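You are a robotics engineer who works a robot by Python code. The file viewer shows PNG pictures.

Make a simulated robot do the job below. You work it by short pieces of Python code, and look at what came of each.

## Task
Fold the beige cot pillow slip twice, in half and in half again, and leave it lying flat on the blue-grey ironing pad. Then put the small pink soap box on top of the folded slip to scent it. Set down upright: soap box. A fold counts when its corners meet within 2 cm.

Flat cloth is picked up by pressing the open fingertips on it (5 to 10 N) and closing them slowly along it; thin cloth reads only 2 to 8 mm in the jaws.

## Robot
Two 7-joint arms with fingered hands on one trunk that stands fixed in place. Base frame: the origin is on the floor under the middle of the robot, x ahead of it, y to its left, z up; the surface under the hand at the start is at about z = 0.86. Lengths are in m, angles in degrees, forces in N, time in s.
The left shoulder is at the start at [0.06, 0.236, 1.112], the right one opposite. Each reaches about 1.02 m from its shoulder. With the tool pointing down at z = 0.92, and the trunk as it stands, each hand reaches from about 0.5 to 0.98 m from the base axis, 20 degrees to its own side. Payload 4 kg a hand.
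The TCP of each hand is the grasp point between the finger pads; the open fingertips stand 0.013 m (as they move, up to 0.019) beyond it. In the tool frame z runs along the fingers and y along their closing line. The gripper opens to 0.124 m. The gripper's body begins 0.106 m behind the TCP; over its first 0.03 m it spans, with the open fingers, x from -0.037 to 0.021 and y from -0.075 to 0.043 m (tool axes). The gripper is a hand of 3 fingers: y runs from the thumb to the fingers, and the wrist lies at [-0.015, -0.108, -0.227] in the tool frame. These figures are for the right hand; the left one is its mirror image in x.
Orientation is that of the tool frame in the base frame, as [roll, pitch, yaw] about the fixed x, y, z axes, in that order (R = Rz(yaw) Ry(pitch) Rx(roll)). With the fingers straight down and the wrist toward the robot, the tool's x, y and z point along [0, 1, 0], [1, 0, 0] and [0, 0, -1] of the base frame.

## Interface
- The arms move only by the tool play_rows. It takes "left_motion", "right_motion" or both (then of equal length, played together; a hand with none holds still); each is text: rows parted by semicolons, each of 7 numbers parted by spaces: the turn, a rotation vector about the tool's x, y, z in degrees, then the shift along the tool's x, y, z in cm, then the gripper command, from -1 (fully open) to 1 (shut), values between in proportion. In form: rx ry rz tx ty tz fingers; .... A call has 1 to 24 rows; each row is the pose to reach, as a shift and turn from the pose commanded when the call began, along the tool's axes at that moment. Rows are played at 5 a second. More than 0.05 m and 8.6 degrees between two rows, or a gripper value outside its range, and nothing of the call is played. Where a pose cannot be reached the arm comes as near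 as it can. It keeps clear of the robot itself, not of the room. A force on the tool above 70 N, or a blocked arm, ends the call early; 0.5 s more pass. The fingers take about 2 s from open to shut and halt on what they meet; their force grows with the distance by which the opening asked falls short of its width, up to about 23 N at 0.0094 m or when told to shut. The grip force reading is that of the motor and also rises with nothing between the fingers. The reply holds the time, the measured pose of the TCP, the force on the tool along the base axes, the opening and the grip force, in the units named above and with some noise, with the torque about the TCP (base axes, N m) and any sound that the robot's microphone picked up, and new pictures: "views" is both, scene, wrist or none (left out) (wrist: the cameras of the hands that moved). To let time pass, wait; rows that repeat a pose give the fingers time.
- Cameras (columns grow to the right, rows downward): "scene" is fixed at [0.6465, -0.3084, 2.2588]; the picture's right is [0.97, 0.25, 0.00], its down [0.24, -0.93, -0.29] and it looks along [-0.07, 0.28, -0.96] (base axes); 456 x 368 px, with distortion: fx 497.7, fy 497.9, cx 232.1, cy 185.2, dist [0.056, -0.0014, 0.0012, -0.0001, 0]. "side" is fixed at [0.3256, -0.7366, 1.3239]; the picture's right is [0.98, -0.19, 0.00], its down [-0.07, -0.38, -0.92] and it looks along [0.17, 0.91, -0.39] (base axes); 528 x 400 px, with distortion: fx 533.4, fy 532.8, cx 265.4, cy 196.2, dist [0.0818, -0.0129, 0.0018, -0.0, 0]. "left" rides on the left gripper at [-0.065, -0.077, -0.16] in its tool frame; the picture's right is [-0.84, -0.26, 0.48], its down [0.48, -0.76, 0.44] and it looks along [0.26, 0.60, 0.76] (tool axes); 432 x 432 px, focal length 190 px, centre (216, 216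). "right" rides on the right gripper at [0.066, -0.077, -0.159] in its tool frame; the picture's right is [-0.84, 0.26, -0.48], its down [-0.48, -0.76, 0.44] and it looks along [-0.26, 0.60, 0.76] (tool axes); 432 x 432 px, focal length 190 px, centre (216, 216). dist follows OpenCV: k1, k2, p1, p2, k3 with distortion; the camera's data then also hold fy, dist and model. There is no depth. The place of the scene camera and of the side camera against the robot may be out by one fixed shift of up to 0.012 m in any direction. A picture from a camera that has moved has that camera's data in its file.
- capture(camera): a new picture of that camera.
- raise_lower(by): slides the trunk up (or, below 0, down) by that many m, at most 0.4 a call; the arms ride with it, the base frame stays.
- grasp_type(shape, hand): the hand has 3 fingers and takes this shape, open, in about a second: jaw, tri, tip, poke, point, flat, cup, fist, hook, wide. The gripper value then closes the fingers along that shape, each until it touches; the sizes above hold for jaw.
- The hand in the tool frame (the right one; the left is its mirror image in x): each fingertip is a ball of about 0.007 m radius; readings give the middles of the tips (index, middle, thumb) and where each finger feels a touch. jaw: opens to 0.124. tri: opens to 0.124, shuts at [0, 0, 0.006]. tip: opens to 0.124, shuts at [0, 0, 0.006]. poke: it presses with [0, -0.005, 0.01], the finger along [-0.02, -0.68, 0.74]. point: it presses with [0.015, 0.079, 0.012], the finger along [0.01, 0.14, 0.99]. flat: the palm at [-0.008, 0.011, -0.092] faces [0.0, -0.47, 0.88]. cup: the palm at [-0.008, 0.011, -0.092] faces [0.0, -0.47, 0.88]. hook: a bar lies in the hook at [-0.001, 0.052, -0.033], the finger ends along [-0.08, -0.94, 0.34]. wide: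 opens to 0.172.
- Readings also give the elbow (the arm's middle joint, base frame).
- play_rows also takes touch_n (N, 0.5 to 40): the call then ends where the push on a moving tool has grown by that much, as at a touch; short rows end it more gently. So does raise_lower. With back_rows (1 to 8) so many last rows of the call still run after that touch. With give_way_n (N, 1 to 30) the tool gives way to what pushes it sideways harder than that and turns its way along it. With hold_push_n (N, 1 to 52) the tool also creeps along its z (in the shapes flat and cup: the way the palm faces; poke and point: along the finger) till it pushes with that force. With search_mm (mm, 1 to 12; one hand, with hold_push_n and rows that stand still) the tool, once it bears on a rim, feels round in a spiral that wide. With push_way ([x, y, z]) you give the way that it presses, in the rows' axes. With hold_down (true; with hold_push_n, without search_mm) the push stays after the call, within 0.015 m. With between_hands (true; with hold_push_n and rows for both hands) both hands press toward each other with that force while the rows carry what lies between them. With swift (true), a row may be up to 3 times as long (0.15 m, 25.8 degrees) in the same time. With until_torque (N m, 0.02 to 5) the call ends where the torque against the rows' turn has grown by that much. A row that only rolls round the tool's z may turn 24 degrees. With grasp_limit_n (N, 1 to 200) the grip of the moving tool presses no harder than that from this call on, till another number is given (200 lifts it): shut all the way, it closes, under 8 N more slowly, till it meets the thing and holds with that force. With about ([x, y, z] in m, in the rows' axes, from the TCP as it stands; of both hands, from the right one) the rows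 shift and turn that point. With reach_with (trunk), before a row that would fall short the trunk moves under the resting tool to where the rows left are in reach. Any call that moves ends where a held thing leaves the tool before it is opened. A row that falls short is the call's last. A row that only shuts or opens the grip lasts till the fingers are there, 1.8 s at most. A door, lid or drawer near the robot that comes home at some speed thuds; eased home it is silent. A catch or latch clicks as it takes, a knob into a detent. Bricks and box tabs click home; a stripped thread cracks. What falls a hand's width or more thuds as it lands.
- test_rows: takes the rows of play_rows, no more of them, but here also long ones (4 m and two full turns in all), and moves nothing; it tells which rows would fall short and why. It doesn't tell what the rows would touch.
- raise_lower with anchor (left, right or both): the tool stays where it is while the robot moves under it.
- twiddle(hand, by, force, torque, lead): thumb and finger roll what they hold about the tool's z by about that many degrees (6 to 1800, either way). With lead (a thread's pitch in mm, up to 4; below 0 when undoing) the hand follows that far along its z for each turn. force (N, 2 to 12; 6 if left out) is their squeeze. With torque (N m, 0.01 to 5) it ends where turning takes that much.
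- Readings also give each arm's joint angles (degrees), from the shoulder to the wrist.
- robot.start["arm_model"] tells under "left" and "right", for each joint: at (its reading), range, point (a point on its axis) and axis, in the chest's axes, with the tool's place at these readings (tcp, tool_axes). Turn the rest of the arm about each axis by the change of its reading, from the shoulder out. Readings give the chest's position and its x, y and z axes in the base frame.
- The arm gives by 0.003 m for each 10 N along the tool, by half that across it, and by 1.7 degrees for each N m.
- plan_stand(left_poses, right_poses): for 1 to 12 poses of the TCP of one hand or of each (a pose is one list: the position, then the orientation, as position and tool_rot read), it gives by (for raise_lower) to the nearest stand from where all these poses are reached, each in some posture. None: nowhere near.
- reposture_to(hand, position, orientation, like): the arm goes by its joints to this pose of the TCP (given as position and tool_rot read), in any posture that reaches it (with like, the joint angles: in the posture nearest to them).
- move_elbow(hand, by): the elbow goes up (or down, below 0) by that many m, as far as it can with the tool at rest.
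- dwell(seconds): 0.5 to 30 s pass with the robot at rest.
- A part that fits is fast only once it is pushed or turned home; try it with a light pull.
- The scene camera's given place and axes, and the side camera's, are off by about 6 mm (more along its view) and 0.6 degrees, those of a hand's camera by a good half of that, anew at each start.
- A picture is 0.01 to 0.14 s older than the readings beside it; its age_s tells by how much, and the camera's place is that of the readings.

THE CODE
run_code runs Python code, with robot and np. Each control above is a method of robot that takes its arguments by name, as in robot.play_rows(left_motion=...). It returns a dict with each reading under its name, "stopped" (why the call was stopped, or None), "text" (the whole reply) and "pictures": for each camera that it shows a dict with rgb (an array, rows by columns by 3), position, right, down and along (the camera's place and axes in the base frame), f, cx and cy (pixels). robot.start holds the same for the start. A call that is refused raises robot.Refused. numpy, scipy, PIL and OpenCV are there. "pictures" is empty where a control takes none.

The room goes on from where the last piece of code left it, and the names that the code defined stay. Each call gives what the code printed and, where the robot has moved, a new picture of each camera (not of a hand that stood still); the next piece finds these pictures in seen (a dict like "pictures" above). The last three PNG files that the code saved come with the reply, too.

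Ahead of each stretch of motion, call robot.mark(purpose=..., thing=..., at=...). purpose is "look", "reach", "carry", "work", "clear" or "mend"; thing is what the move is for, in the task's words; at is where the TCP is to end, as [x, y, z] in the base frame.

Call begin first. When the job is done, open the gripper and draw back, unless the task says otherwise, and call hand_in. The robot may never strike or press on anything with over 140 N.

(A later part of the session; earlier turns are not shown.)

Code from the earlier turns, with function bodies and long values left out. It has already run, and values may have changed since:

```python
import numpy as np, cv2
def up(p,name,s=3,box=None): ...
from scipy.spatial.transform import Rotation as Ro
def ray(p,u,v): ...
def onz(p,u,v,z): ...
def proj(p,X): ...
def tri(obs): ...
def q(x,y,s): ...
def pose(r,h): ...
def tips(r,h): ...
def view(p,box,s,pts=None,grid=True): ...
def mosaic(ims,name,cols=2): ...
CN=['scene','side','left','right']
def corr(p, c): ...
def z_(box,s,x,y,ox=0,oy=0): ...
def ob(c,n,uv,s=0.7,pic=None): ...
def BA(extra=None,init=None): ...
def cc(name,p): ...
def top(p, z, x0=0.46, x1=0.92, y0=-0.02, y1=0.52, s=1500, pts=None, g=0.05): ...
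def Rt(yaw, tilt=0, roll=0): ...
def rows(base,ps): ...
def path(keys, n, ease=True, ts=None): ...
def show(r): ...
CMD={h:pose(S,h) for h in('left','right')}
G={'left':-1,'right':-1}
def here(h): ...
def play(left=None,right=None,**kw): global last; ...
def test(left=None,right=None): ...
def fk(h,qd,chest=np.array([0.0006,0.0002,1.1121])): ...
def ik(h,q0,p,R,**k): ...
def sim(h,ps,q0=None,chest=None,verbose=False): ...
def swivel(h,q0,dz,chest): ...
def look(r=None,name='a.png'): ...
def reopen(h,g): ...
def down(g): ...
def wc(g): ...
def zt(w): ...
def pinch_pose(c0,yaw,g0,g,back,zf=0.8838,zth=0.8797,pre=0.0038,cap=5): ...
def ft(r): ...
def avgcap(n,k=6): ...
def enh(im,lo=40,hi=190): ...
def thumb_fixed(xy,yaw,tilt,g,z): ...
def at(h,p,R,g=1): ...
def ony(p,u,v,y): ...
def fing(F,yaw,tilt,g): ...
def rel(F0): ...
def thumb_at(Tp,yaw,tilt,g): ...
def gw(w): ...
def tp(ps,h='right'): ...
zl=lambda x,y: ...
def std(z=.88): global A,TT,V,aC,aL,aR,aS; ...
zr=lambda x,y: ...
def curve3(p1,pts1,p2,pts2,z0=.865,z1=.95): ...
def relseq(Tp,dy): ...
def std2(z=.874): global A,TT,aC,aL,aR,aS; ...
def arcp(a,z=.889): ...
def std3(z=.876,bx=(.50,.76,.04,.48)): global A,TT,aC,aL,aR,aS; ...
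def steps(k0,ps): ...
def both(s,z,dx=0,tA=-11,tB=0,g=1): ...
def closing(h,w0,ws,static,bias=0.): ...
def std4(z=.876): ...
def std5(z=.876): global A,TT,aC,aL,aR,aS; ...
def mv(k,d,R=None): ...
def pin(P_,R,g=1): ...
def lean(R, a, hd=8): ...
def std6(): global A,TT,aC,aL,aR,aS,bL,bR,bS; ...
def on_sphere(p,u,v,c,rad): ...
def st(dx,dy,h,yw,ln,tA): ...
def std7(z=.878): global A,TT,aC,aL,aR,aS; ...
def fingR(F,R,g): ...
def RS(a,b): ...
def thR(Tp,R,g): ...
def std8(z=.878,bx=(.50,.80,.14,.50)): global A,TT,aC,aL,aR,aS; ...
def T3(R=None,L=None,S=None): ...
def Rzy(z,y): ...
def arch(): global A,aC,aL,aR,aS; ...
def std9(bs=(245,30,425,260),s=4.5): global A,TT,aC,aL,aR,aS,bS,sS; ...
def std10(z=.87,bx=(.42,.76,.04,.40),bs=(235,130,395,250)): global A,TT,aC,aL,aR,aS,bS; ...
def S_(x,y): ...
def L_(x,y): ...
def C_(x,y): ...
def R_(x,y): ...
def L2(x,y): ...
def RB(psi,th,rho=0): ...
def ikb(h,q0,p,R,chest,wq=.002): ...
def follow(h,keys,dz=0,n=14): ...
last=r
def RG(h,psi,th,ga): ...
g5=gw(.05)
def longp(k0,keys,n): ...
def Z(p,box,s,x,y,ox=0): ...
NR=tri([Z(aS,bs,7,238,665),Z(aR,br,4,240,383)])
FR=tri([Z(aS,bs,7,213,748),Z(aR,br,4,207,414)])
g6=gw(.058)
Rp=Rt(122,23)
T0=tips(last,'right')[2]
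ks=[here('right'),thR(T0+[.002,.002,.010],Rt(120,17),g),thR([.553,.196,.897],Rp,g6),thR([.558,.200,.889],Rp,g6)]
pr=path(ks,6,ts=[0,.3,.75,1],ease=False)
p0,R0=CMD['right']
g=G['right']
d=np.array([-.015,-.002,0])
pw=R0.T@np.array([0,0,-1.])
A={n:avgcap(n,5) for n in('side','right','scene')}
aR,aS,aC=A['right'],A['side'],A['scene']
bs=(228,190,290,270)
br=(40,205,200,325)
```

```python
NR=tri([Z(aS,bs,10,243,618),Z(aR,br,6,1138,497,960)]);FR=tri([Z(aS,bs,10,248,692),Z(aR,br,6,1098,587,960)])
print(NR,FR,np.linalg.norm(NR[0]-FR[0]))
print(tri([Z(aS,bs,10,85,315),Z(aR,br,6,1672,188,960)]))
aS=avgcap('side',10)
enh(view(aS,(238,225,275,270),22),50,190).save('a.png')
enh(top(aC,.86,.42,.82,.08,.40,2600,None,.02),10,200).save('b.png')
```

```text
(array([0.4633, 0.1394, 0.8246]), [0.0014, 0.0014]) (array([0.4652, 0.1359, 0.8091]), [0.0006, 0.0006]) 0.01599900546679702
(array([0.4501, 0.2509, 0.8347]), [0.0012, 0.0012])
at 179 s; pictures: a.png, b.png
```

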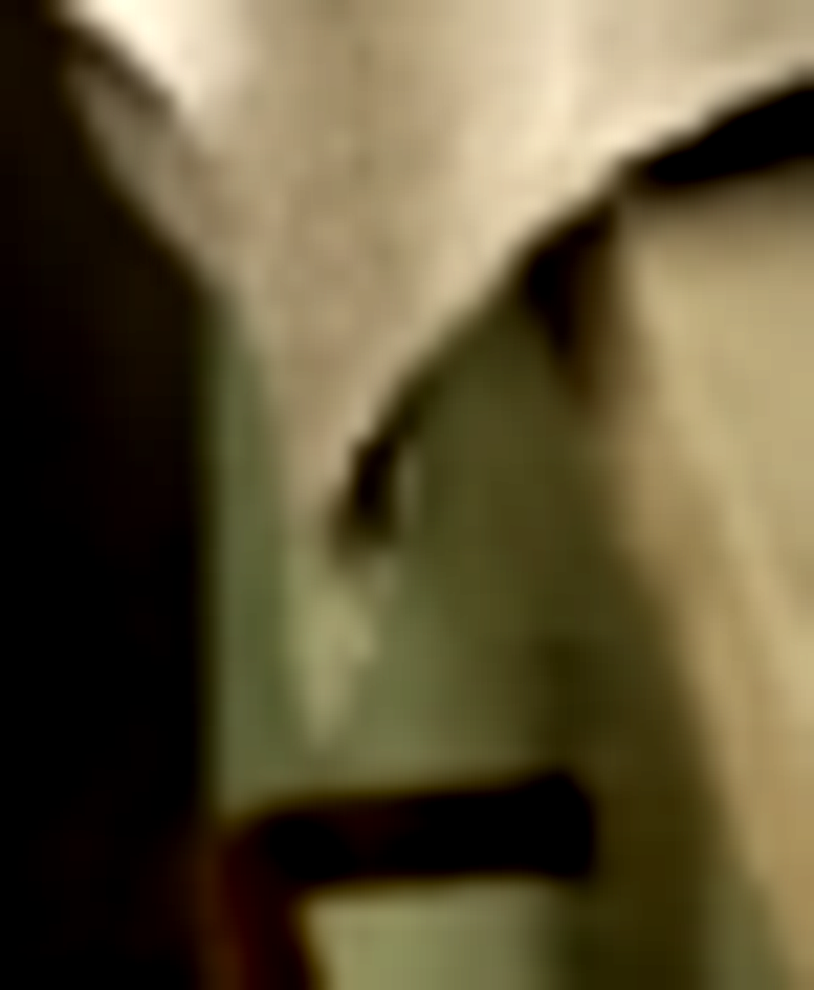

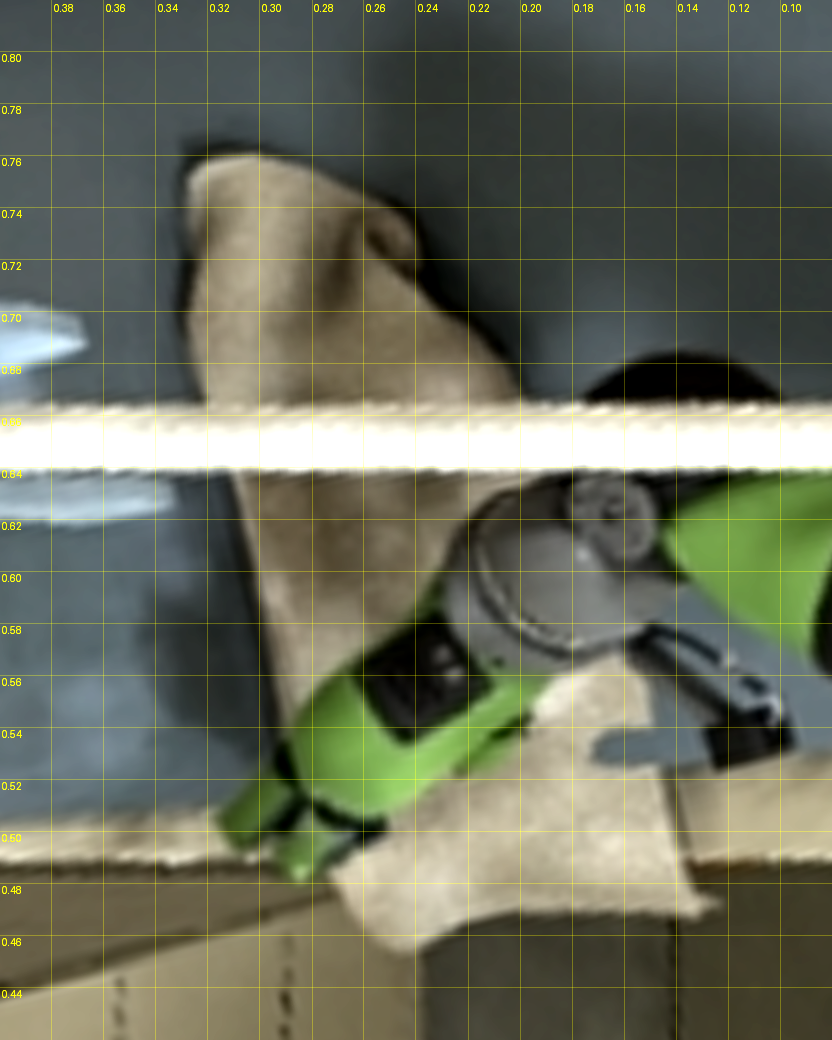

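```python
def RS(h,ga,tau,sig,psi=0):
    s=1 if h=='right' else -1
    return Ro.from_euler('z',psi,degrees=True).as_matrix()@Ro.from_euler('y',-sig,degrees=True).as_matrix()@RB(s*ga,90-tau)
def onx(p,u,v,x):
    o,d=ray(p,u,v);return o+d*(x-o[0])/d[0]
g45=gw(.045)
for ga,tau,sr,sl in [(75,28,55,45),(60,28,55,45)]:
    print('=====',ga,tau)
    kr=[(np.array([.48,.15,.96]),Rt(180,0),g45),fingR([.45,.09,.83],RS('right',ga,tau,sr),g45),fingR([.479,.156,.812],RS('right',ga,tau,sr),g45),fingR([.46,.156,.86],RS('right',ga,tau,15),g45),(np.array([.52,.155,1.23]),RS('right',ga,tau,-10),g5),(np.array([.77,.155,1.04]),RS('right',ga,tau,-10),g5),(np.array([.6,.155,.9]),RS('right',ga,tau+10,0),g5)]
    kl=[(np.array([.45,.38,.95]),Rt(-180,0,0),g45),fingR([.45,.32,.83],RS('left',ga,tau,sl),g45),fingR([.475,.25,.82],RS('left',ga,tau,sl),g45),fingR([.46,.25,.86],RS('left',ga,tau,15),g45),(np.array([.52,.25,1.23]),RS('left',ga,tau,-10),g5),(np.array([.77,.25,1.04]),RS('left',ga,tau,-10),g5),(np.array([.6,.25,.9]),RS('left',ga,tau+10,0),g5)]
    n=[4,5,2,3,4,3,3]
    try: test(left=longp(here('left'),kl,n),right=longp(here('right'),kr,n))
    except Exception as e: print(e)
    follow('right',kr);follow('left',kl)
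enh(view(aS,(230,200,310,320),8),20,200).save('a.png')
```

```text
===== 75 28
left hand would fall short: row 13 (row 13: the arm would meet the other arm; short by 0.012 m and 10.0 degrees; another posture of the arm reaches the last pose; with reach_with the robot looks for a place from which the rows are in reach)
right hand would fall short: row 12 (row 12: the arm would meet the other arm; short by 0.001 m and 20.0 degrees; another posture of the arm reaches the last pose; with reach_with the robot looks for a place from which the rows are in reach)
left fingertips at the last pose, as now bent (base frame): [[0.606, 0.266, 0.877], [0.589, 0.261, 0.877], [0.607, 0.231, 0.915]]
right fingertips at the last pose, as now bent (base frame): [[0.603, 0.138, 0.873], [0.587, 0.142, 0.873], [0.605, 0.177, 0.919]]
   [0.48 0.15 0.96] [  -3.   88.   62.   74.  -49.   93. -105.] err 0.000 elb [ 0.46 -0.18  1.23] wr [0.59 0.17 1.19]
   [0.43 0.1  0.84] [ -48.   92.  -13.  131. -162.   91.  -53.] err 0.000 elb [0.34 0.05 1.26] wr [ 0.24 -0.04  0.92]
   [0.46 0.16 0.83] [ -49.   92.  -10.  120. -159.   81.  -58.] err 0.000 elb [0.33 0.06 1.26] wr [0.27 0.02 0.9 ]
   [0.46 0.16 0.88] [  -8.   68.   24.  127. -146.   41.  -99.] err 0.057 elb [ 0.44 -0.21  1.35] wr [0.35 0.02 1.06]
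   [0.52 0.16 1.23] [  14.   65.   85.  100.  -62.   78. -170.] err 0.000 elb [ 0.42 -0.34  1.35] wr [0.5  0.01 1.44]
   [0.77 0.16 1.04] [  11.   84.   71.   78.  -90.   66. -170.] err 0.777 elb [ 0.46 -0.28  1.23] wr [0.65 0.04 1.24]
   [0.6  0.16 0.9 ] [  11.   80.   52.   97.  -90.   56. -170.] err 0.727 elb [ 0.46 -0.29  1.24] wr [0.55 0.05 1.12]
   [0.45 0.38 0.95] [ -30.   58.  -63.  109. -162.  -68.  -35.] err 0.000 elb [0.38 0.17 1.44] wr [0.56 0.36 1.18]
   [0.44 0.31 0.85] [  91.   60.   45.  132. -162.   10. -170.] err 0.573 elb [0.09 0.63 1.25] wr [0.3  0.45 1.01]
   [0.46 0.24 0.84] [  83.   67.   45.  134. -162.   23. -170.] err 0.571 elb [0.13 0.63 1.21] wr [0.33 0.39 1.  ]
   [0.46 0.24 0.88] [  67.   48.   36.  137. -139.   13. -166.] err 0.463 elb [0.21 0.58 1.34] wr [0.35 0.38 1.06]
   [0.52 0.25 1.23] [ -47.   15.  -65.  108. -162.  -71.  -97.] err 0.000 elb [0.17 0.31 1.59] wr [0.5  0.39 1.44]
   [0.77 0.25 1.04] [  -9.   61.  -44.   59. -138.  -78. -103.] err 0.000 elb [0.42 0.27 1.38] wr [0.75 0.39 1.25]
   [0.6  0.25 0.9 ] [ -14.   51.  -40.  108. -129.  -33. -132.] err 0.000 elb [0.39 0.26 1.44] wr [0.56 0.35 1.12]
===== 60 28
left hand would fall short: row 9, 10, 11, 12 (row 9: joint 5, 7 at its end (1 is at the shoulder); short by 0.018 m and 18.0 degrees; another posture of the arm reaches the last pose; with reach_with the robot looks for a place from which the rows are in reach)
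right hand would fall short: row 9, 10 (row 9: the arm would meet the robot's body; short by 0.025 m and 24.0 degrees; another posture of the arm reaches the last pose; with reach_with the robot looks for a place from which the rows are in reach)
left fingertips at the last pose, as now bent (base frame): [[0.602, 0.266, 0.877], [0.588, 0.257, 0.877], [0.612, 0.233, 0.915]]
right fingertips at the last pose, as now bent (base frame): [[0.599, 0.137, 0.873], [0.584, 0.146, 0.873], [0.611, 0.175, 0.919]]
   [0.48 0.15 0.96] [  -3.   88.   62.   74.  -49.   93. -105.] err 0.000 elb [ 0.46 -0.18  1.23] wr [0.59 0.17 1.19]
   [0.43 0.1  0.85] [ -36.   95.   -4.  127. -162.  101.  -52.] err 0.000 elb [0.38 0.01 1.22] wr [ 0.22 -0.03  0.89]
   [0.46 0.16 0.83] [ -38.   96.   -0.  116. -159.   92.  -57.] err 0.000 elb [0.37 0.02 1.22] wr [0.25 0.04 0.87]
   [0.46 0.16 0.88] [ -29.   66.    9.  128. -153.   42.  -61.] err 0.000 elb [ 0.39 -0.1   1.39] wr [0.32 0.04 1.05]
   [0.52 0.16 1.23] [ -72.   34.  -43.  103. -151.  -51.  -43.] err 0.000 elb [ 0.16 -0.13  1.58] wr [0.47 0.03 1.44]
   [0.77 0.16 1.04] [ -37.   70.  -33.   59. -142.  -57.  -55.] err 0.000 elb [ 0.38 -0.07  1.38] wr [0.72 0.03 1.25]
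   [0.6  0.16 0.9 ] [ -49.   67.  -27.   98. -137.  -21.  -65.] err 0.000 elb [ 0.33 -0.02  1.42] wr [0.53 0.07 1.12]
   [0.45 0.38 0.95] [ -30.   58.  -63.  109. -162.  -68.  -35.] err 0.000 elb [0.38 0.17 1.44] wr [0.56 0.36 1.18]
   [0.44 0.31 0.85] [ 102.   71.   50.  133. -162.   11. -170.] err 0.498 elb [0.01 0.63 1.18] wr [0.27 0.45 0.97]
   [0.46 0.24 0.84] [  94.   78.   50.  135. -162.   23. -170.] err 0.531 elb [0.06 0.63 1.13] wr [0.3  0.39 0.97]
   [0.46 0.24 0.88] [  84.   63.   52.  141. -138.   31. -166.] err 0.456 elb [0.13 0.63 1.24] wr [0.32 0.37 1.05]
   [0.52 0.25 1.23] [ -67.   14.  -83.  114. -162.  -63.  -82.] err 0.000 elb [0.14 0.3  1.6 ] wr [0.47 0.37 1.44]
   [0.77 0.25 1.04] [ -16.   58.  -50.   71. -133.  -68.  -94.] err 0.000 elb [0.41 0.24 1.41] wr [0.72 0.37 1.25]
   [0.6  0.25 0.9 ] [ -17.   50.  -41.  114. -119.  -28. -127.] err 0.000 elb [0.38 0.25 1.45] wr [0.53 0.34 1.12]
at 179 s; pictures: scene, side, a.png
```

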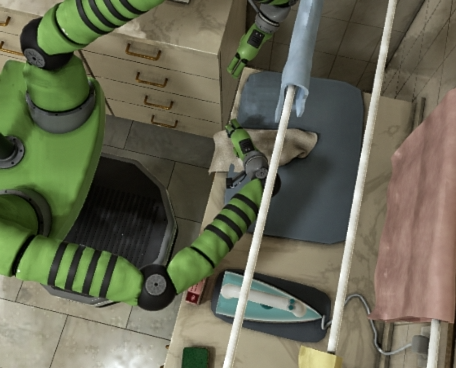

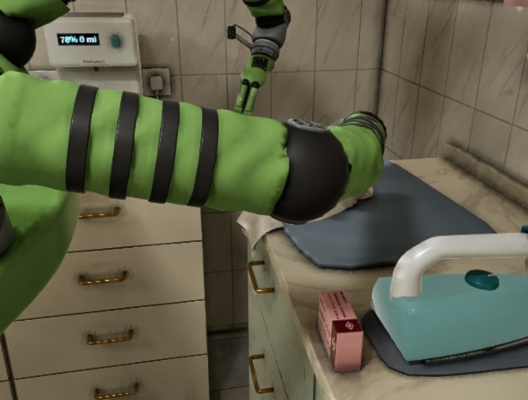

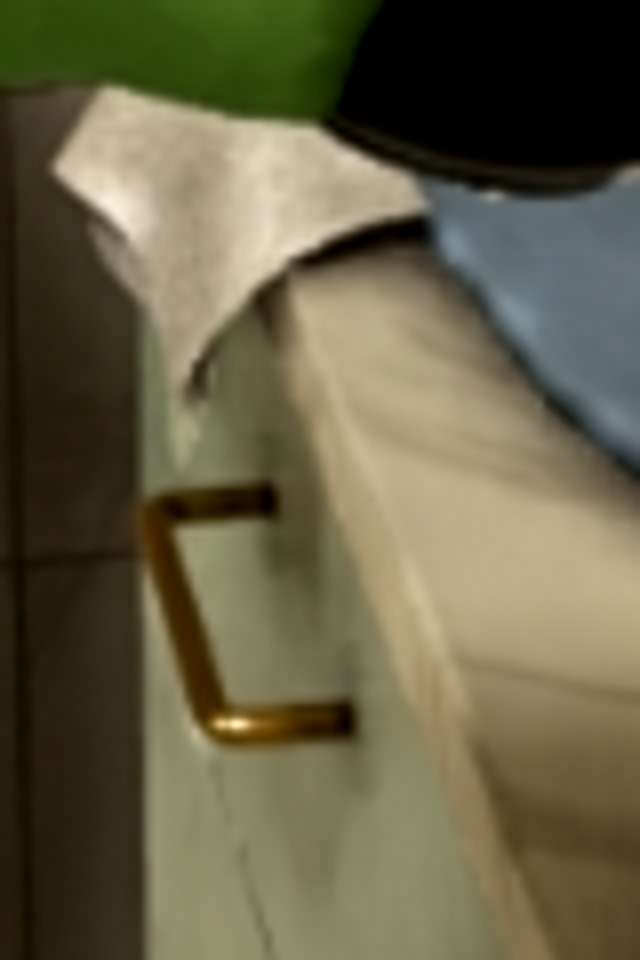

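```python
bb=(230,200)
for nm,(u,v) in dict(post_far=(272,498),post_near=(350,718),bar_far=(150,512),bar_near=(215,730),slab_top=(292,275),slab_bot=(262,310),slab_bot2=(420,700),slab_top2=(455,660)).items():
    o=Z(aS,bb,8,u,v);print(nm,[onx(*o,x).round(3).tolist() for x in((.46,.47,.48) if 'bar' in nm else (.49,.50,.51))])
import io,contextlib
def tst(left=None,right=None):
    a={}
    for h,ps in(('left',left),('right',right)):
        if ps: a[h+'_motion']=rows(CMD[h],ps)
    t=robot.test_rows(**a)['text'];return ' | '.join(l[:170] for l in t.split('\n') if 'fingertips' not in l)
for (gl,tl,sl) in [(30,45,15),(45,45,15),(45,50,25),(60,50,20),(20,45,20),(75,50,15)]:
    kl=[(np.array([.45,.38,.95]),Rt(-170,-10,0),g45),fingR([.45,.29,.82],RS('left',gl,tl,sl),g5),fingR([.475,.25,.82],RS('left',gl,tl,sl),g5),fingR([.46,.25,.86],RS('left',gl,tl,5),g45),(np.array([.52,.25,1.23]),RS('left',gl,tl,-10),g5),(np.array([.77,.25,1.04]),RS('left',gl,tl,-10),g5),(np.array([.6,.25,.9]),RS('left',gl,tl,0),g5)]
    kr=[(np.array([.48,.12,.96]),Rt(180,0),g45),fingR([.46,.09,.82],RS('right',70,40,30),g5),fingR([.483,.156,.812],RS('right',70,40,30),g5),fingR([.46,.156,.86],RS('right',70,40,10),g45),(np.array([.52,.155,1.23]),RS('right',70,40,-10),g5),(np.array([.77,.155,1.04]),RS('right',70,40,-5),g5),(np.array([.6,.155,.9]),RS('right',70,40,0),g5)]
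    n=[4,5,2,3,4,3,3]
    print((gl,tl,sl),tst(left=longp(here('left'),kl,n),right=longp(here('right'),kr,n)))
```

```text
post_far [[0.49, 0.156, 0.789], [0.5, 0.211, 0.756], [0.51, 0.267, 0.723]]
post_near [[0.49, 0.058, 0.788], [0.5, 0.108, 0.755], [0.51, 0.157, 0.722]]
bar_far [[0.46, 0.158, 0.787], [0.47, 0.226, 0.747], [0.48, 0.294, 0.706]]
bar_near [[0.46, 0.063, 0.786], [0.47, 0.124, 0.745], [0.48, 0.184, 0.705]]
slab_top [[0.49, 0.129, 0.864], [0.5, 0.183, 0.835], [0.51, 0.236, 0.807]]
slab_bot [[0.49, 0.169, 0.834], [0.5, 0.225, 0.804], [0.51, 0.281, 0.774]]
slab_bot2 [[0.49, -0.014, 0.838], [0.5, 0.031, 0.808], [0.51, 0.076, 0.779]]
slab_top2 [[0.49, -0.045, 0.867], [0.5, -0.002, 0.839], [0.51, 0.041, 0.811]]
(30, 45, 15) left hand would fall short: row 21 (row 21: joint 7 at its end (1 is at the shoulder); short by 0.025 m and 0.0 degrees; another posture of the arm reaches the last pose; | right hand would fall short: row 20, 21, 22, 23, 24 (row 20: joint 7 at its end (1 is at the shoulder); short by 0.102 m and 2.0 degrees; another posture of the arm reach
(45, 45, 15) left hand would fall short: row 20, 21, 22, 23, 24 (row 20: joint 6, 7 at its end (1 is at the shoulder); short by 0.082 m and 0.0 degrees; another posture of the arm rea | right hand would fall short: row 20, 21, 22, 23, 24 (row 20: joint 7 at its end (1 is at the shoulder); short by 0.102 m and 2.0 degrees; another posture of the arm reach
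(45, 50, 25) left hand would fall short: row 20, 21, 22, 23, 24 (row 20: joint 6, 7 at its end (1 is at the shoulder); short by 0.094 m and 1.0 degrees; another posture of the arm rea | right hand would fall short: row 20, 21, 22, 23, 24 (row 20: joint 7 at its end (1 is at the shoulder); short by 0.102 m and 2.0 degrees; another posture of the arm reach
(60, 50, 20) right hand would fall short: row 20, 21, 22, 23, 24 (row 20: joint 7 at its end (1 is at the shoulder); short by 0.102 m and 2.0 degrees; another posture of the arm reach
(20, 45, 20) right hand would fall short: row 20, 21, 22, 23, 24 (row 20: joint 7 at its end (1 is at the shoulder); short by 0.102 m and 2.0 degrees; another posture of the arm reach
(75, 50, 15) right hand would fall short: row 20, 21, 22, 23, 24 (row 20: joint 7 at its end (1 is at the shoulder); short by 0.102 m and 2.0 degrees; another posture of the arm reach
at 179 s; pictures: scene, side
```

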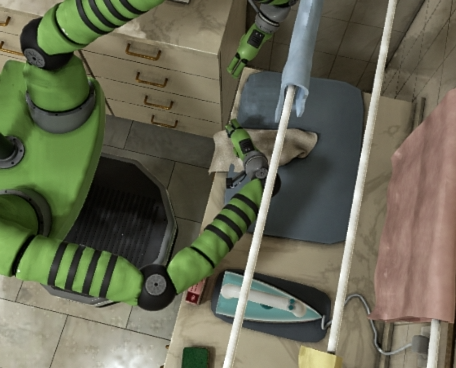

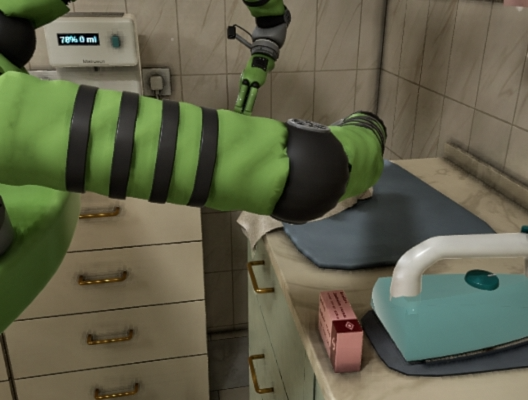

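```python
def skel(k,h):
    p,R,g=k;w=wc(g);s=1 if h=='right' else -1
    a=(w-.045)/2/.10
    def rot(v,a): return np.array([v[0],v[1]*np.cos(a)+v[2]*np.sin(a),-v[1]*np.sin(a)+v[2]*np.cos(a)])
    P=[]
    for x in(.008*s,-.009*s):
        t=np.array([x,w/2,.005]);P+=[t,t+rot([0,.011,-.0145],a),t+rot([0,.0214,-.044],a),np.array([x*1.5,.035,-.09])]
    t=np.array([0,-w/2,zt(w)]);P+=[t,t+rot([0,.008,-.022],-a),np.array([0,-.03,-.06]),np.array([.066*s,-.077,-.159]),np.array([-.015*s,-.108,-.227])]
    rad=np.array([.007,.009,.01,.015]*2+[.007,.01,.018,.025,.055])
    return p+np.array(P)@R.T,rad
def dbox(P,lo,hi): 
    return np.linalg.norm(np.maximum(np.maximum(np.array(lo)-P,P-np.array(hi)),0),axis=1)
OB=dict(slab=([.487,-1,.832],[1,.49,.861]),front=([.497,-1,0],[1,.48,.84]),handle=([.457,.08,.735],[.5,.25,.775]),pad=([.515,0,.86],[.9,.5,.872]),cloth=([.48,.14,.86],[.76,.32,.885]),box=([.505,-.246,.86],[.542,-.154,.92]))
def clear(ps,h):
    o={}
    for nm,(lo,hi) in OB.items():
        d=[(dbox(P,lo,hi)-r_).min() for P,r_ in(skel(k,h) for k in ps)];o[nm]=(round(float(min(d)),3),int(np.argmin(d)))
    return o
g7=gw(.07)
RRs=RS('right',75,40,35);RLs=RS('left',60,48,22)
p0,R0=CMD['right'];p1=p0+[-.005,-.0007,0]
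kr=[(p1,R0,G['right']),(p1+[-.004,-.004,.022],Rt(128,18),G['right']),(np.array([.47,.15,.945]),Rt(190,-8),g7),fingR([.452,.098,.865],RS('right',55,50,15),g7),fingR([.472,.100,.820],RRs,g7)]
kl=[here('left'),(np.array([.475,.415,.99]),Rt(-115,-3,-14),g5),(np.array([.455,.375,.95]),Rt(-175,-12,0),g7),fingR([.448,.33,.865],RS('left',42,52,10),g7),fingR([.462,.315,.820],RLs,g7)]
def angts(keys):
    a=np.array([np.degrees(Ro.from_matrix(x[1].T@y[1]).magnitude()) for x,y in zip(keys,keys[1:])]);return a
print(angts(kr),angts(kl))
ts=[0,.09,.45,.80,1]
pr=path(kr,24,ease=False,ts=ts);pl=path(kl,24,ease=False,ts=ts)
print(steps(kr[0],pr),steps(kl[0],pl));print(clear(pr[2:],'right'));print(clear(pl,'left'))
print(tst(left=pl,right=pr))
print(min(np.min(np.linalg.norm(skel(a,'left')[0][:,None]-skel(b,'right')[0][None],axis=2)) for a,b in zip(pl,pr)))
print(skel(pr[-1],'right')[0].round(3));print(skel(pl[-1],'left')[0].round(3))
```

```text
[ 7.8951 66.727  63.5443 32.6186] [15.4756 63.8011 58.7184 23.309 ]
(np.float64(0.0126), np.float64(7.7)) (np.float64(0.0108), np.float64(7.4))
{'slab': (0.005, 21), 'front': (0.012, 21), 'handle': (0.031, 21), 'pad': (0.03, 0), 'cloth': (0.015, 19), 'box': (0.18, 21)}
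{'slab': (0.014, 23), 'front': (0.022, 23), 'handle': (0.067, 23), 'pad': (0.037, 22), 'cloth': (0.001, 22), 'box': (0.418, 23)}
every row is in reach
0.1259700391151405
[[0.478 0.098 0.824]
 [0.473 0.081 0.824]
 [0.459 0.054 0.832]
 [0.431 0.027 0.866]
 [0.465 0.102 0.815]
 [0.459 0.085 0.815]
 [0.445 0.058 0.823]
 [0.411 0.033 0.852]
 [0.452 0.144 0.87 ]
 [0.444 0.122 0.871]
 [0.418 0.092 0.894]
 [0.403 0.031 1.005]
 [0.294 0.021 1.011]]
[[0.468 0.319 0.823]
 [0.458 0.334 0.825]
 [0.44  0.356 0.837]
 [0.416 0.376 0.877]
 [0.455 0.31  0.817]
 [0.445 0.325 0.819]
 [0.426 0.347 0.831]
 [0.395 0.363 0.869]
 [0.469 0.269 0.872]
 [0.456 0.288 0.876]
 [0.43  0.311 0.906]
 [0.429 0.371 1.019]
 [0.327 0.35  1.055]]
at 179 s; pictures: scene, side
```

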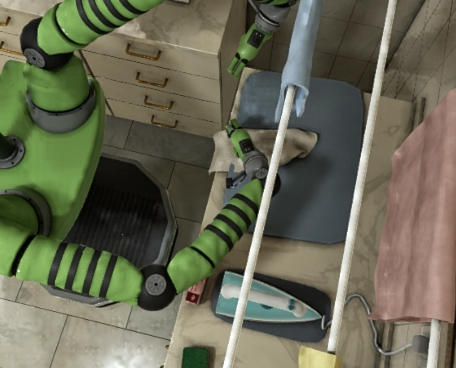

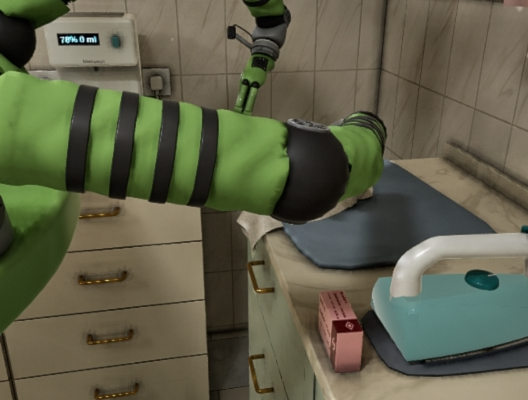

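```python
p0,R0=CMD['right'];g=G['right']
d=np.array([-.005,-.0007,0]);pw=R0.T@np.array([0,0,-1.])
robot.mark(purpose='work',thing='pillow slip',at=list(map(float,p0+d)))
r=play(right=[(p0+d*t,R0,g) for t in(.4,.8,1.)],hold_push_n=3.5,push_way=[float(x) for x in pw])
p1,R0=CMD['right']
kr=[here('right'),(p1+[-.002,-.003,.022],Rt(128,18),G['right']),(np.array([.47,.15,.945]),Rt(190,-8),g7),fingR([.448,.098,.865],RS('right',55,50,15),g7),fingR([.466,.100,.820],RRs,g7)]
kl=[here('left'),(np.array([.475,.415,.99]),Rt(-115,-3,-14),g5),(np.array([.455,.38,.95]),Rt(-175,-12,0),g7),fingR([.448,.345,.865],RS('left',42,52,10),g7),fingR([.460,.335,.820],RLs,g7)]
pr=path(kr,24,ease=False,ts=ts);pl=path(kl,24,ease=False,ts=ts)
print(steps(kr[0],pr),steps(kl[0],pl));print(clear(pr[2:],'right'));t_=tst(left=pl,right=pr);print(t_)
if 'every row' in t_:
    robot.mark(purpose='reach',thing='pillow slip',at=list(map(float,pr[-1][0])))
    r=play(left=pl,right=pr)
A={n:avgcap(n,4) for n in CN};aL,aR,aS,aC=A['left'],A['right'],A['side'],A['scene']
print(tips(last,'left'),tips(last,'right'))
enh(view(aS,(180,150,330,290),7),0,200).save('a.png')
mosaic([enh(view(aR,(60,130,300,400),3.3),10,170),enh(view(aL,(132,130,372,400),3.3),10,190)],'b.png')
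```

```text
t 180.4 stopped None
left [0.4853, 0.4274, 0.9991] [-179.8, 15.9, -10.0] F [-1.0, -0.8, 0.7] w 0.0345 gf 0.1 
    tips [[-0.008, 0.0251, 0.0051], [0.0095, 0.0237, 0.005], [-0.0001, -0.026, 0.0078]] q [-5.9, 46.1, -49.9, 92.7, -147.6, -83.2, 35.3] elb [0.3658, 0.3227, 1.4565]
right [0.525, 0.2181, 0.8975] [157.1, -0.3, -147.9] F [0.8, -0.7, 2.0] w 0.0425 gf 0.1 
    tips [[0.0084, 0.029, 0.0049], [-0.0094, 0.0301, 0.0047], [-0.0002, -0.0287, 0.007]] q [11.7, 98.3, 64.5, 72.9, -40.4, 56.5, -79.6] elb [0.4489, -0.249, 1.1287]
(np.float64(0.0129), np.float64(7.7)) (np.float64(0.0101), np.float64(7.4))
{'slab': (0.01, 21), 'front': (0.018, 21), 'handle': (0.031, 21), 'pad': (0.03, 0), 'cloth': (0.017, 0), 'box': (0.183, 21)}
every row is in reach
t 186.1 stopped None
left [0.4621, 0.3185, 0.8479] [-126.7, 19.2, -148.0] F [-0.1, -0.1, 0.0] w 0.0552 gf 0.0 
    tips [[-0.0073, 0.035, 0.0053], [0.0093, 0.0357, 0.0051], [-0.0002, -0.0362, 0.0065]] q [54.9, 45.0, 21.2, 140.2, -164.2, 33.2, -124.1] elb [0.2492, 0.551, 1.3723]
right [0.452, 0.1187, 0.8458] [-119.4, -33.7, -18.4] F [0.1, 0.7, 0.0] w 0.0561 gf 0.0 
    tips [[0.0083, 0.0333, 0.0048], [-0.0089, 0.0347, 0.004], [0.0003, -0.0359, 0.0071]] q [-1.8, 82.2, 27.5, 130.0, -151.3, 75.9, -108.0] elb [0.4556, -0.2152, 1.2442]
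[[0.4678 0.3417 0.8208]
 [0.4543 0.334  0.8149]
 [0.4695 0.2915 0.8717]] [[0.4712 0.0995 0.8243]
 [0.4576 0.1025 0.8141]
 [0.4451 0.1461 0.8691]]
at 186 s; pictures: scene, right, left, side, a.png, b.png
```

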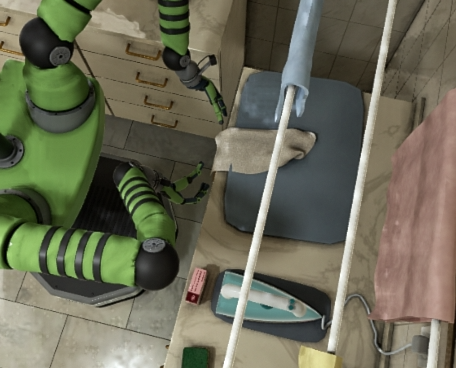

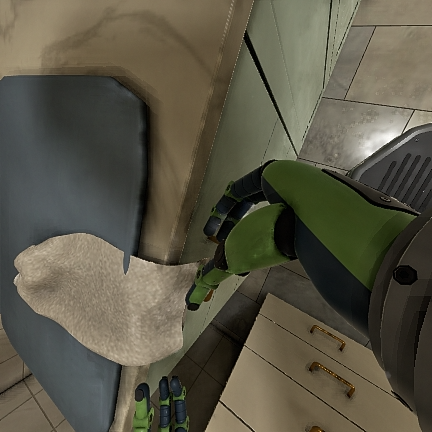

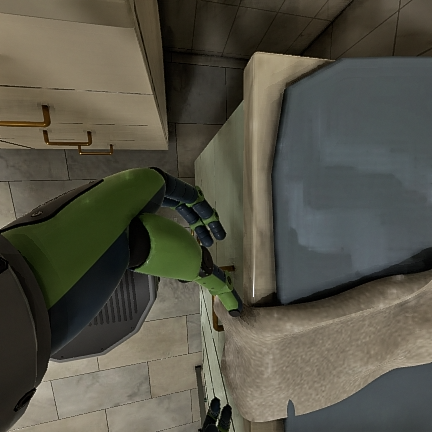

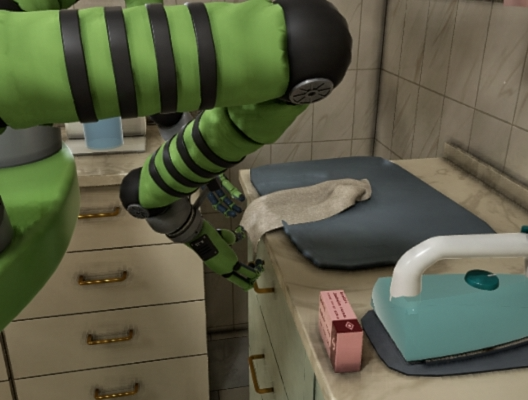

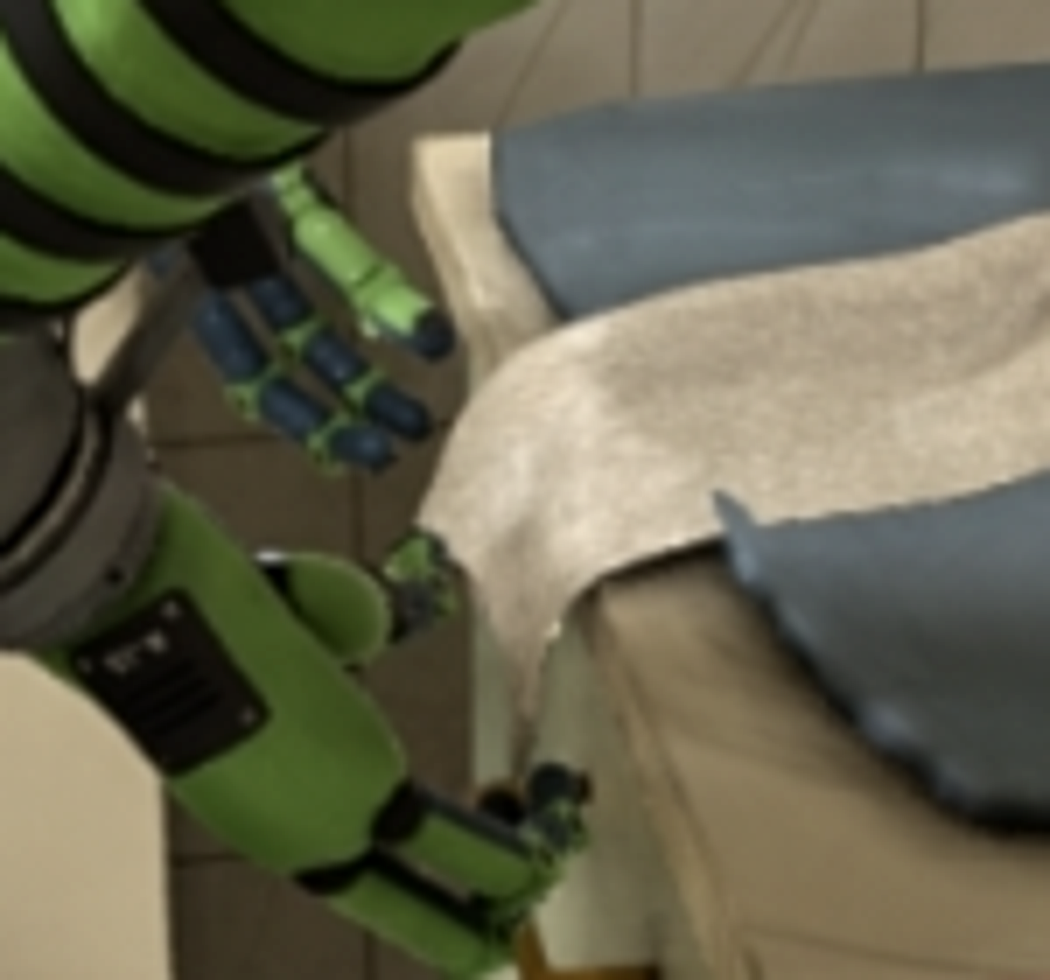

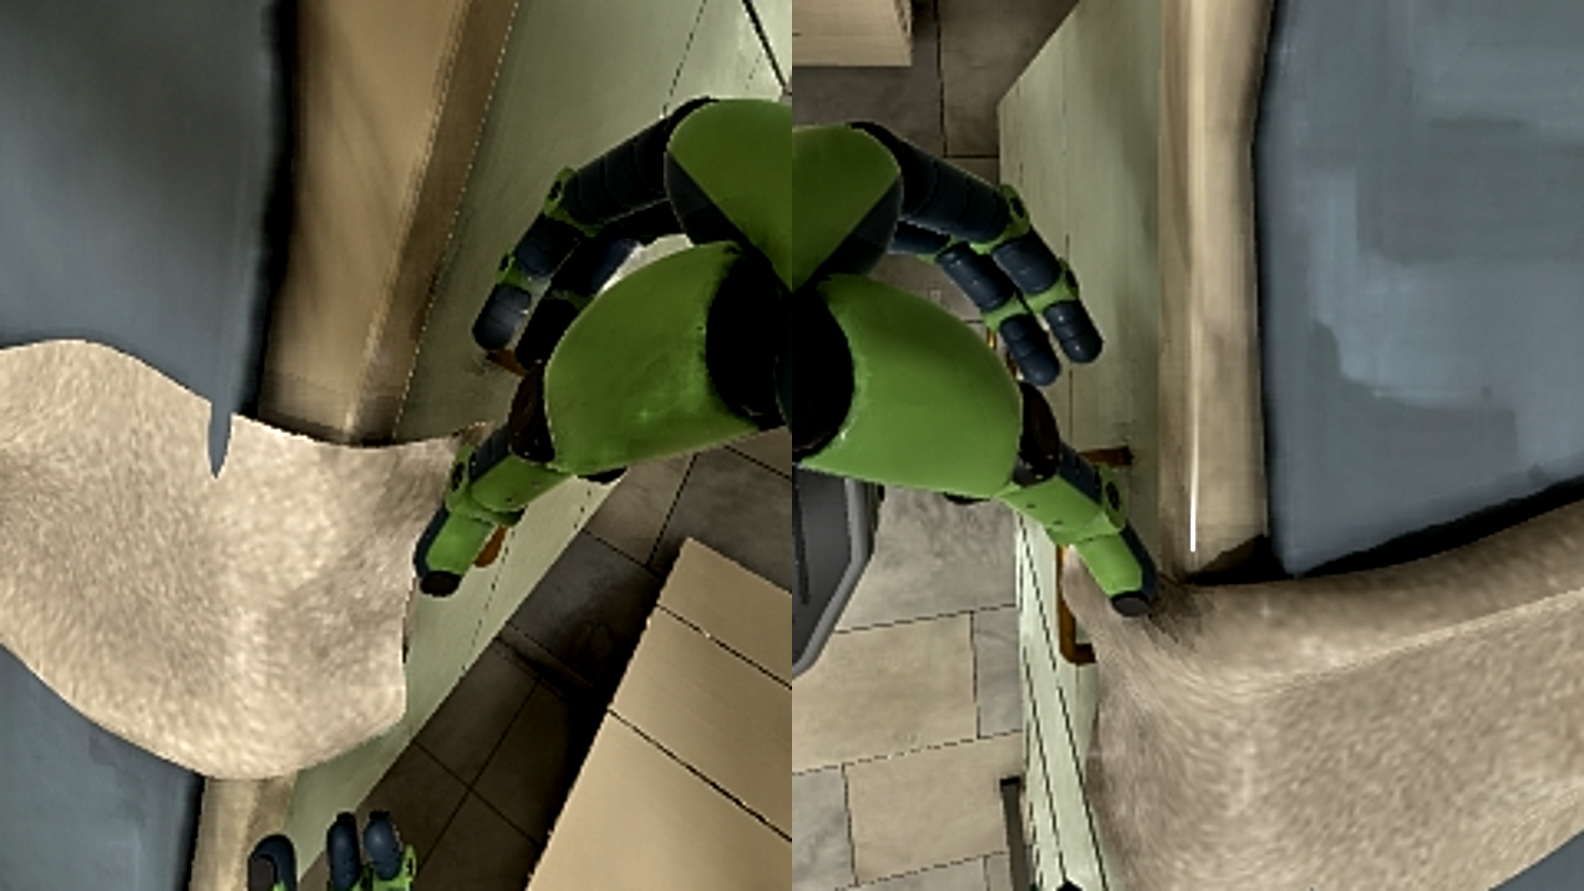

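```python
A={n:avgcap(n,10) for n in CN};aL,aR,aS,aC=A['left'],A['right'],A['side'],A['scene']
TT=np.vstack([tips(last,'left'),tips(last,'right')])
bs=(228,190,285,280);br=(155,235,230,375);bl=(200,285,275,432)
enh(view(aS,bs,11,list(TT)),20,190).save('a.png')
mosaic([enh(view(aR,br,7.5,list(TT)),10,150),enh(view(aL,bl,7,list(TT)),10,170)],'b.png')
enh(top(aC,.84,.40,.56,.08,.36,4000,list(TT),.02),10,200).save('c.png')
print(aR['position'],aL['position'])
```

```text
[0.3911 0.0296 1.0028] [0.4246 0.3934 1.0176]
at 186 s; pictures: a.png, b.png, c.png
```

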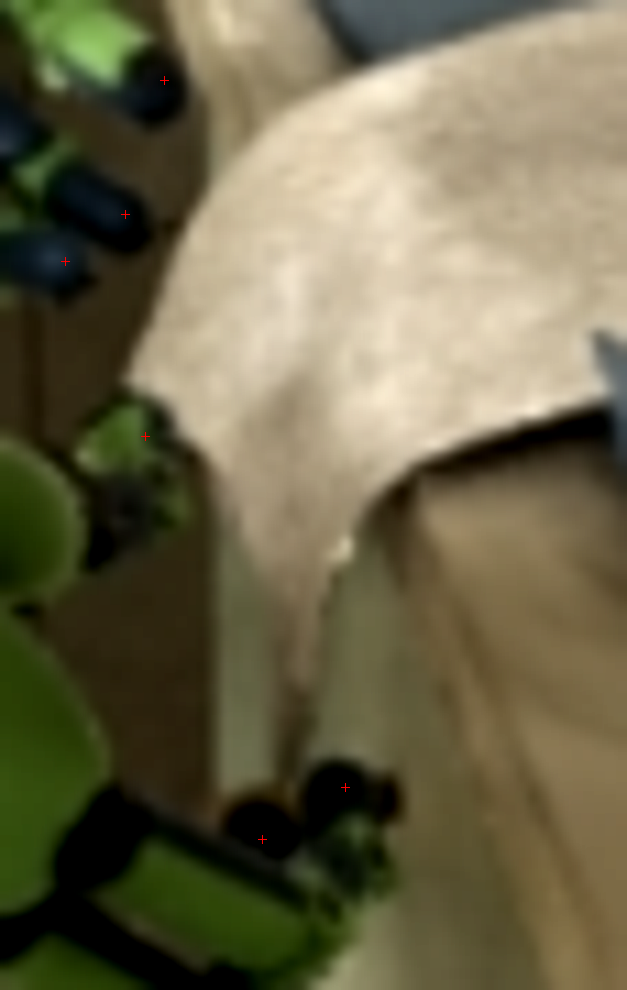

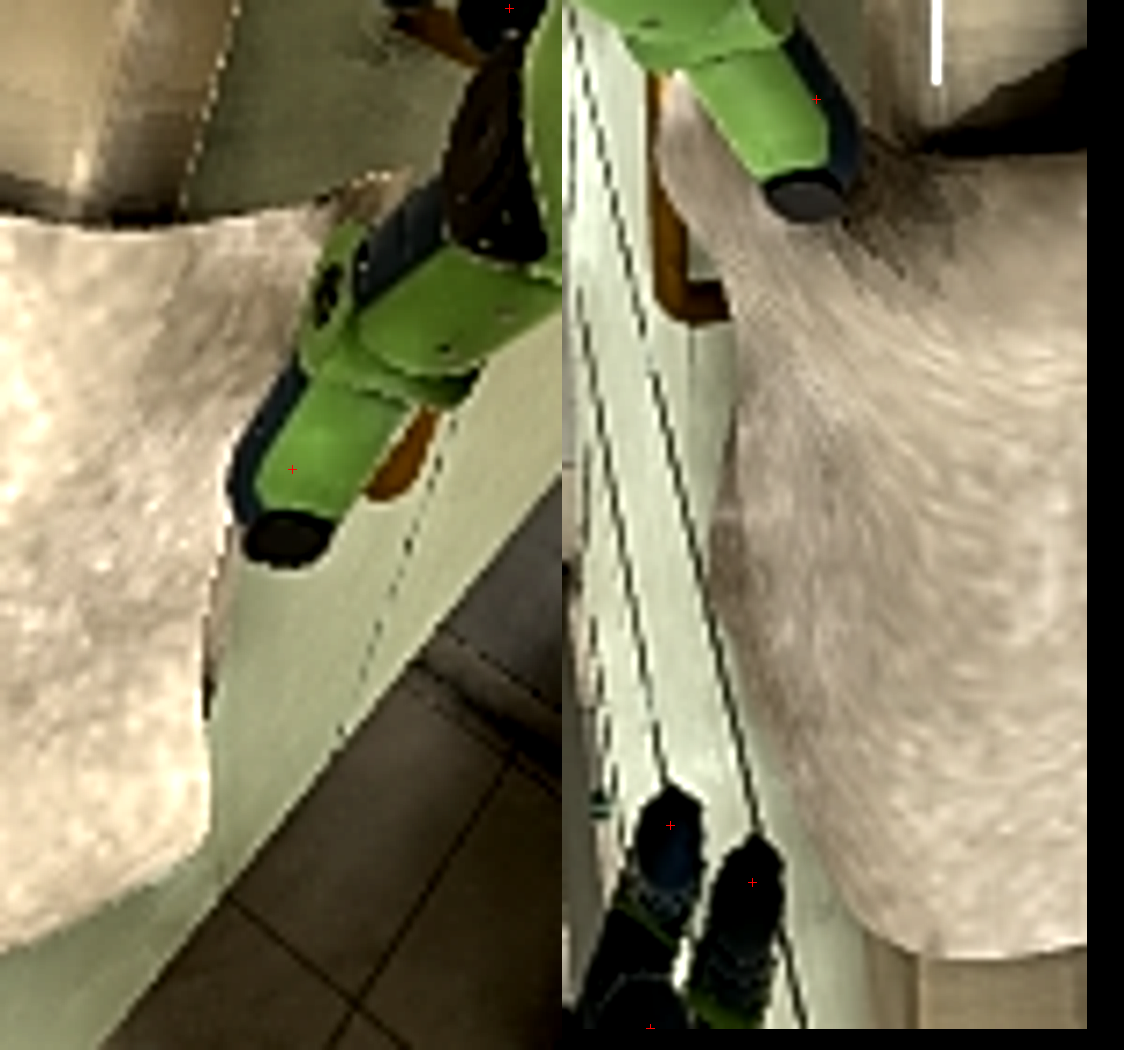

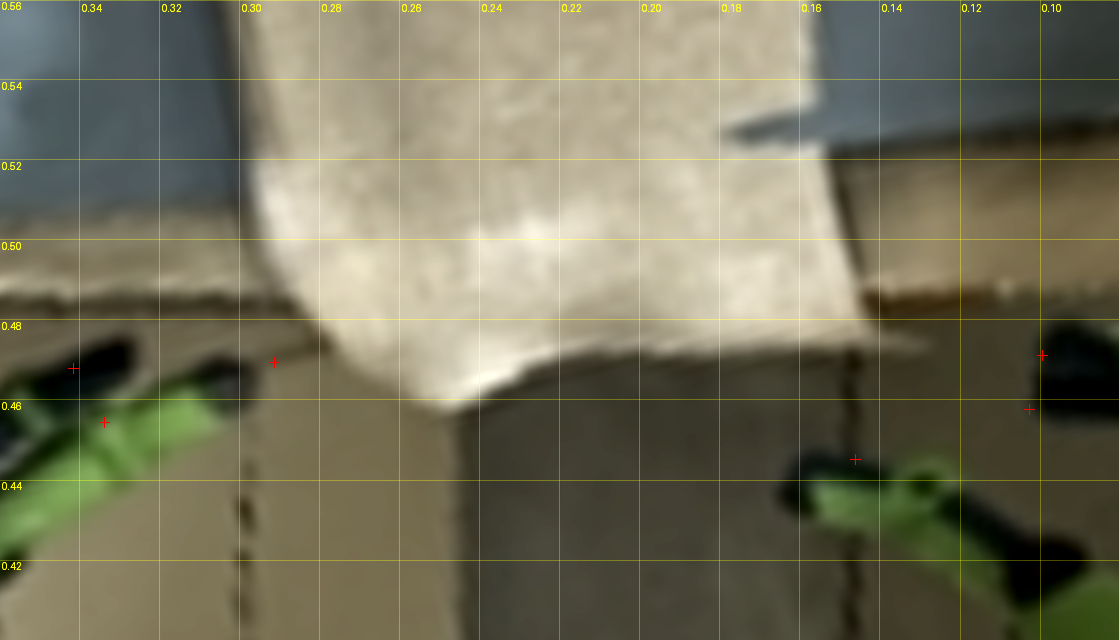

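```python
S=lambda x,y:Z(aS,bs,11,x,y);Rr=lambda x,y:Z(aR,br,7.5,x,y);L=lambda x,y:Z(aL,bl,7,x,y,562)
print('F tip',tri([S(290,780),Rr(405,172)]),'N tip',tri([S(303,690),Rr(330,203)]))
for u,v in [(345,548),(325,600),(415,465),(375,495)]:
    best=min(((tri([S(u,v),Rr(a,b)]),a) for a,b in zip(np.linspace(100,400,61),np.interp(np.linspace(100,400,61),[100,190,260,330,375,405],[225,222,212,200,178,172]))),key=lambda t:t[0][1][0])
    print((u,v),best)
print('RC',tri([S(128,375),Rr(208,835)]),tri([S(128,375),L(662,160)]),tri([Rr(208,835),L(662,160)]))
print('RC tip',tri([Rr(208,835),L(678,78)]),tri([Rr(165,870),L(678,78)]),[ony(*L(678,78),y).round(3).tolist() for y in(.25,.26,.27,.28)])
print('N edge pts',tri([Rr(203,650),L(740,400)]),tri([S(205,460),Rr(203,650)]),tri([S(205,460),L(740,400)]))
# slab edges from both hand cams
def plane(p,a,b):
    o,d1=ray(p,*a[1:]);_,d2=ray(p,*b[1:]);n=np.cross(d1,d2);return n/np.linalg.norm(n),o
for nm,(n,o) in dict(Rbot=plane(aR,Rr(232,10),Rr(185,200)),Rtop=plane(aR,Rr(125,10),Rr(75,170)),Lbot=plane(aL,L(868,10),L(868,120)),Ltop=plane(aL,L(937,10),L(937,80))).items():
    y=.12 if nm[0]=='R' else .31
    print(nm,[(z,round(float((n@o-n[1]*y-n[2]*z)/n[0]),4)) for z in(.86,.85,.84,.83)])
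```

```text
F tip (array([0.4691, 0.1408, 0.8028]), [0.0007, 0.0007]) N tip (array([0.4721, 0.1423, 0.8199]), [0.0011, 0.0011])
(345, 548) ((array([0.4778, 0.1371, 0.849 ]), [0.0001, 0.0001]), np.float64(205.0))
(325, 600) ((array([0.4743, 0.1375, 0.8391]), [0.0001, 0.0001]), np.float64(265.0))
(415, 465) ((array([0.4889, 0.1398, 0.8607]), [0.0023, 0.0023]), np.float64(100.0))
(375, 495) ((array([0.483 , 0.137 , 0.8587]), [0.0001, 0.0001]), np.float64(130.0))
RC (array([0.456 , 0.2536, 0.8278]), [0.0002, 0.0002]) (array([0.4566, 0.2541, 0.8277]), [0.0004, 0.0004]) (array([0.4565, 0.254 , 0.8274]), [0.0006, 0.0006])
RC tip (array([0.46  , 0.2635, 0.8201]), [0.0014, 0.0014]) (array([0.4608, 0.2673, 0.8268]), [0.0007, 0.0007]) [[0.465, 0.25, 0.8], [0.462, 0.26, 0.815], [0.459, 0.27, 0.831], [0.457, 0.28, 0.846]]
N edge pts (array([0.4658, 0.2147, 0.835 ]), [0.0018, 0.0018]) (array([0.4677, 0.2263, 0.8232]), [0.0012, 0.0012]) (array([0.4664, 0.2106, 0.831 ]), [0.002, 0.002])
Rbot [(0.86, 0.4754), (0.85, 0.4816), (0.84, 0.4877), (0.83, 0.4939)]
Rtop [(0.86, 0.4922), (0.85, 0.499), (0.84, 0.5058), (0.83, 0.5125)]
Lbot [(0.86, 0.4803), (0.85, 0.4838), (0.84, 0.4873), (0.83, 0.4908)]
Ltop [(0.86, 0.49), (0.85, 0.4941), (0.84, 0.4982), (0.83, 0.5023)]
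at 186 s; pictures: none, as the robot has not moved
```

```python
print('post near',tri([Z(aS,(230,200),8,355,718),Rr(392,22)]))
enh(view(aR,(190,220,240,260),14),5,120).save('a.png')
print('post far',tri([Z(aS,(230,200),8,276,498),Z(aL,(132,130),3.3,1128,457,792)]))
def nearR(P,R,g,h='right'):
    s=1 if h=='right' else -1
    return (np.array(P,float)-R@np.array([-.009*s,wc(g)/2,.005]),R,g)
OB['slab']=([.4872,-1,.84],[1,.49,.861]);OB['front']=([.502,-1,0],[1,.48,.84])
g62=gw(.062)
err=tips(last,'right')[1]-tp(here('right'))[1];print('err',err)
kr=[here('right'),nearR([.479,.120,.809],RS('right',78,38,45),g62),nearR([.480,.146,.810],RS('right',78,38,46),g62),nearR([.477,.156,.816],RS('right',78,38,46),g62)]
pr=path(kr,9,ease=False,ts=[0,.44,.78,1]);print(steps(kr[0],pr),clear(pr,'right'))
k4=nearR([.466,.158,.825],RS('right',76,38,42),g62);k5=nearR([.452,.158,.838],RS('right',72,38,25),g62)
p2=path([kr[-1],k4,k5],6,ease=False);print(clear(p2,'right'));print(tst(right=pr+p2))
for k in pr[3:]+p2: print(tp(k).round(3).tolist())
```

```text
post near (array([0.5118, 0.1508, 0.7275]), [0.0021, 0.0021])
post far (array([0.5082, 0.2513, 0.7322]), [0.0001, 0.0001])
err [-0.0012  0.0002 -0.0009]
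(np.float64(0.0097), np.float64(2.8)) {'slab': (0.005, 8), 'front': (0.003, 6), 'handle': (0.024, 2), 'pad': (0.035, 8), 'cloth': (0.016, 6), 'box': (0.182, 0)}
{'slab': (0.002, 1), 'front': (0.011, 0), 'handle': (0.033, 0), 'pad': (0.036, 0), 'cloth': (0.013, 5), 'box': (0.226, 0)}
every row is in reach
[[0.491, 0.117, 0.821], [0.479, 0.12, 0.809], [0.457, 0.157, 0.855]]
[[0.491, 0.124, 0.821], [0.479, 0.128, 0.809], [0.457, 0.165, 0.855]]
[[0.491, 0.134, 0.821], [0.48, 0.138, 0.809], [0.458, 0.174, 0.855]]
[[0.492, 0.142, 0.822], [0.48, 0.146, 0.81], [0.457, 0.183, 0.855]]
[[0.491, 0.148, 0.824], [0.479, 0.152, 0.812], [0.457, 0.188, 0.858]]
[[0.489, 0.152, 0.828], [0.477, 0.156, 0.816], [0.454, 0.193, 0.861]]
[[0.484, 0.153, 0.831], [0.472, 0.157, 0.819], [0.451, 0.194, 0.865]]
[[0.481, 0.154, 0.834], [0.468, 0.158, 0.822], [0.449, 0.194, 0.869]]
[[0.477, 0.154, 0.836], [0.465, 0.158, 0.826], [0.448, 0.194, 0.874]]
[[0.474, 0.154, 0.839], [0.46, 0.158, 0.829], [0.448, 0.194, 0.879]]
[[0.47, 0.153, 0.841], [0.456, 0.158, 0.833], [0.449, 0.194, 0.885]]
[[0.467, 0.153, 0.845], [0.452, 0.158, 0.838], [0.451, 0.193, 0.89]]
at 186 s; pictures: scene, side, a.png
```

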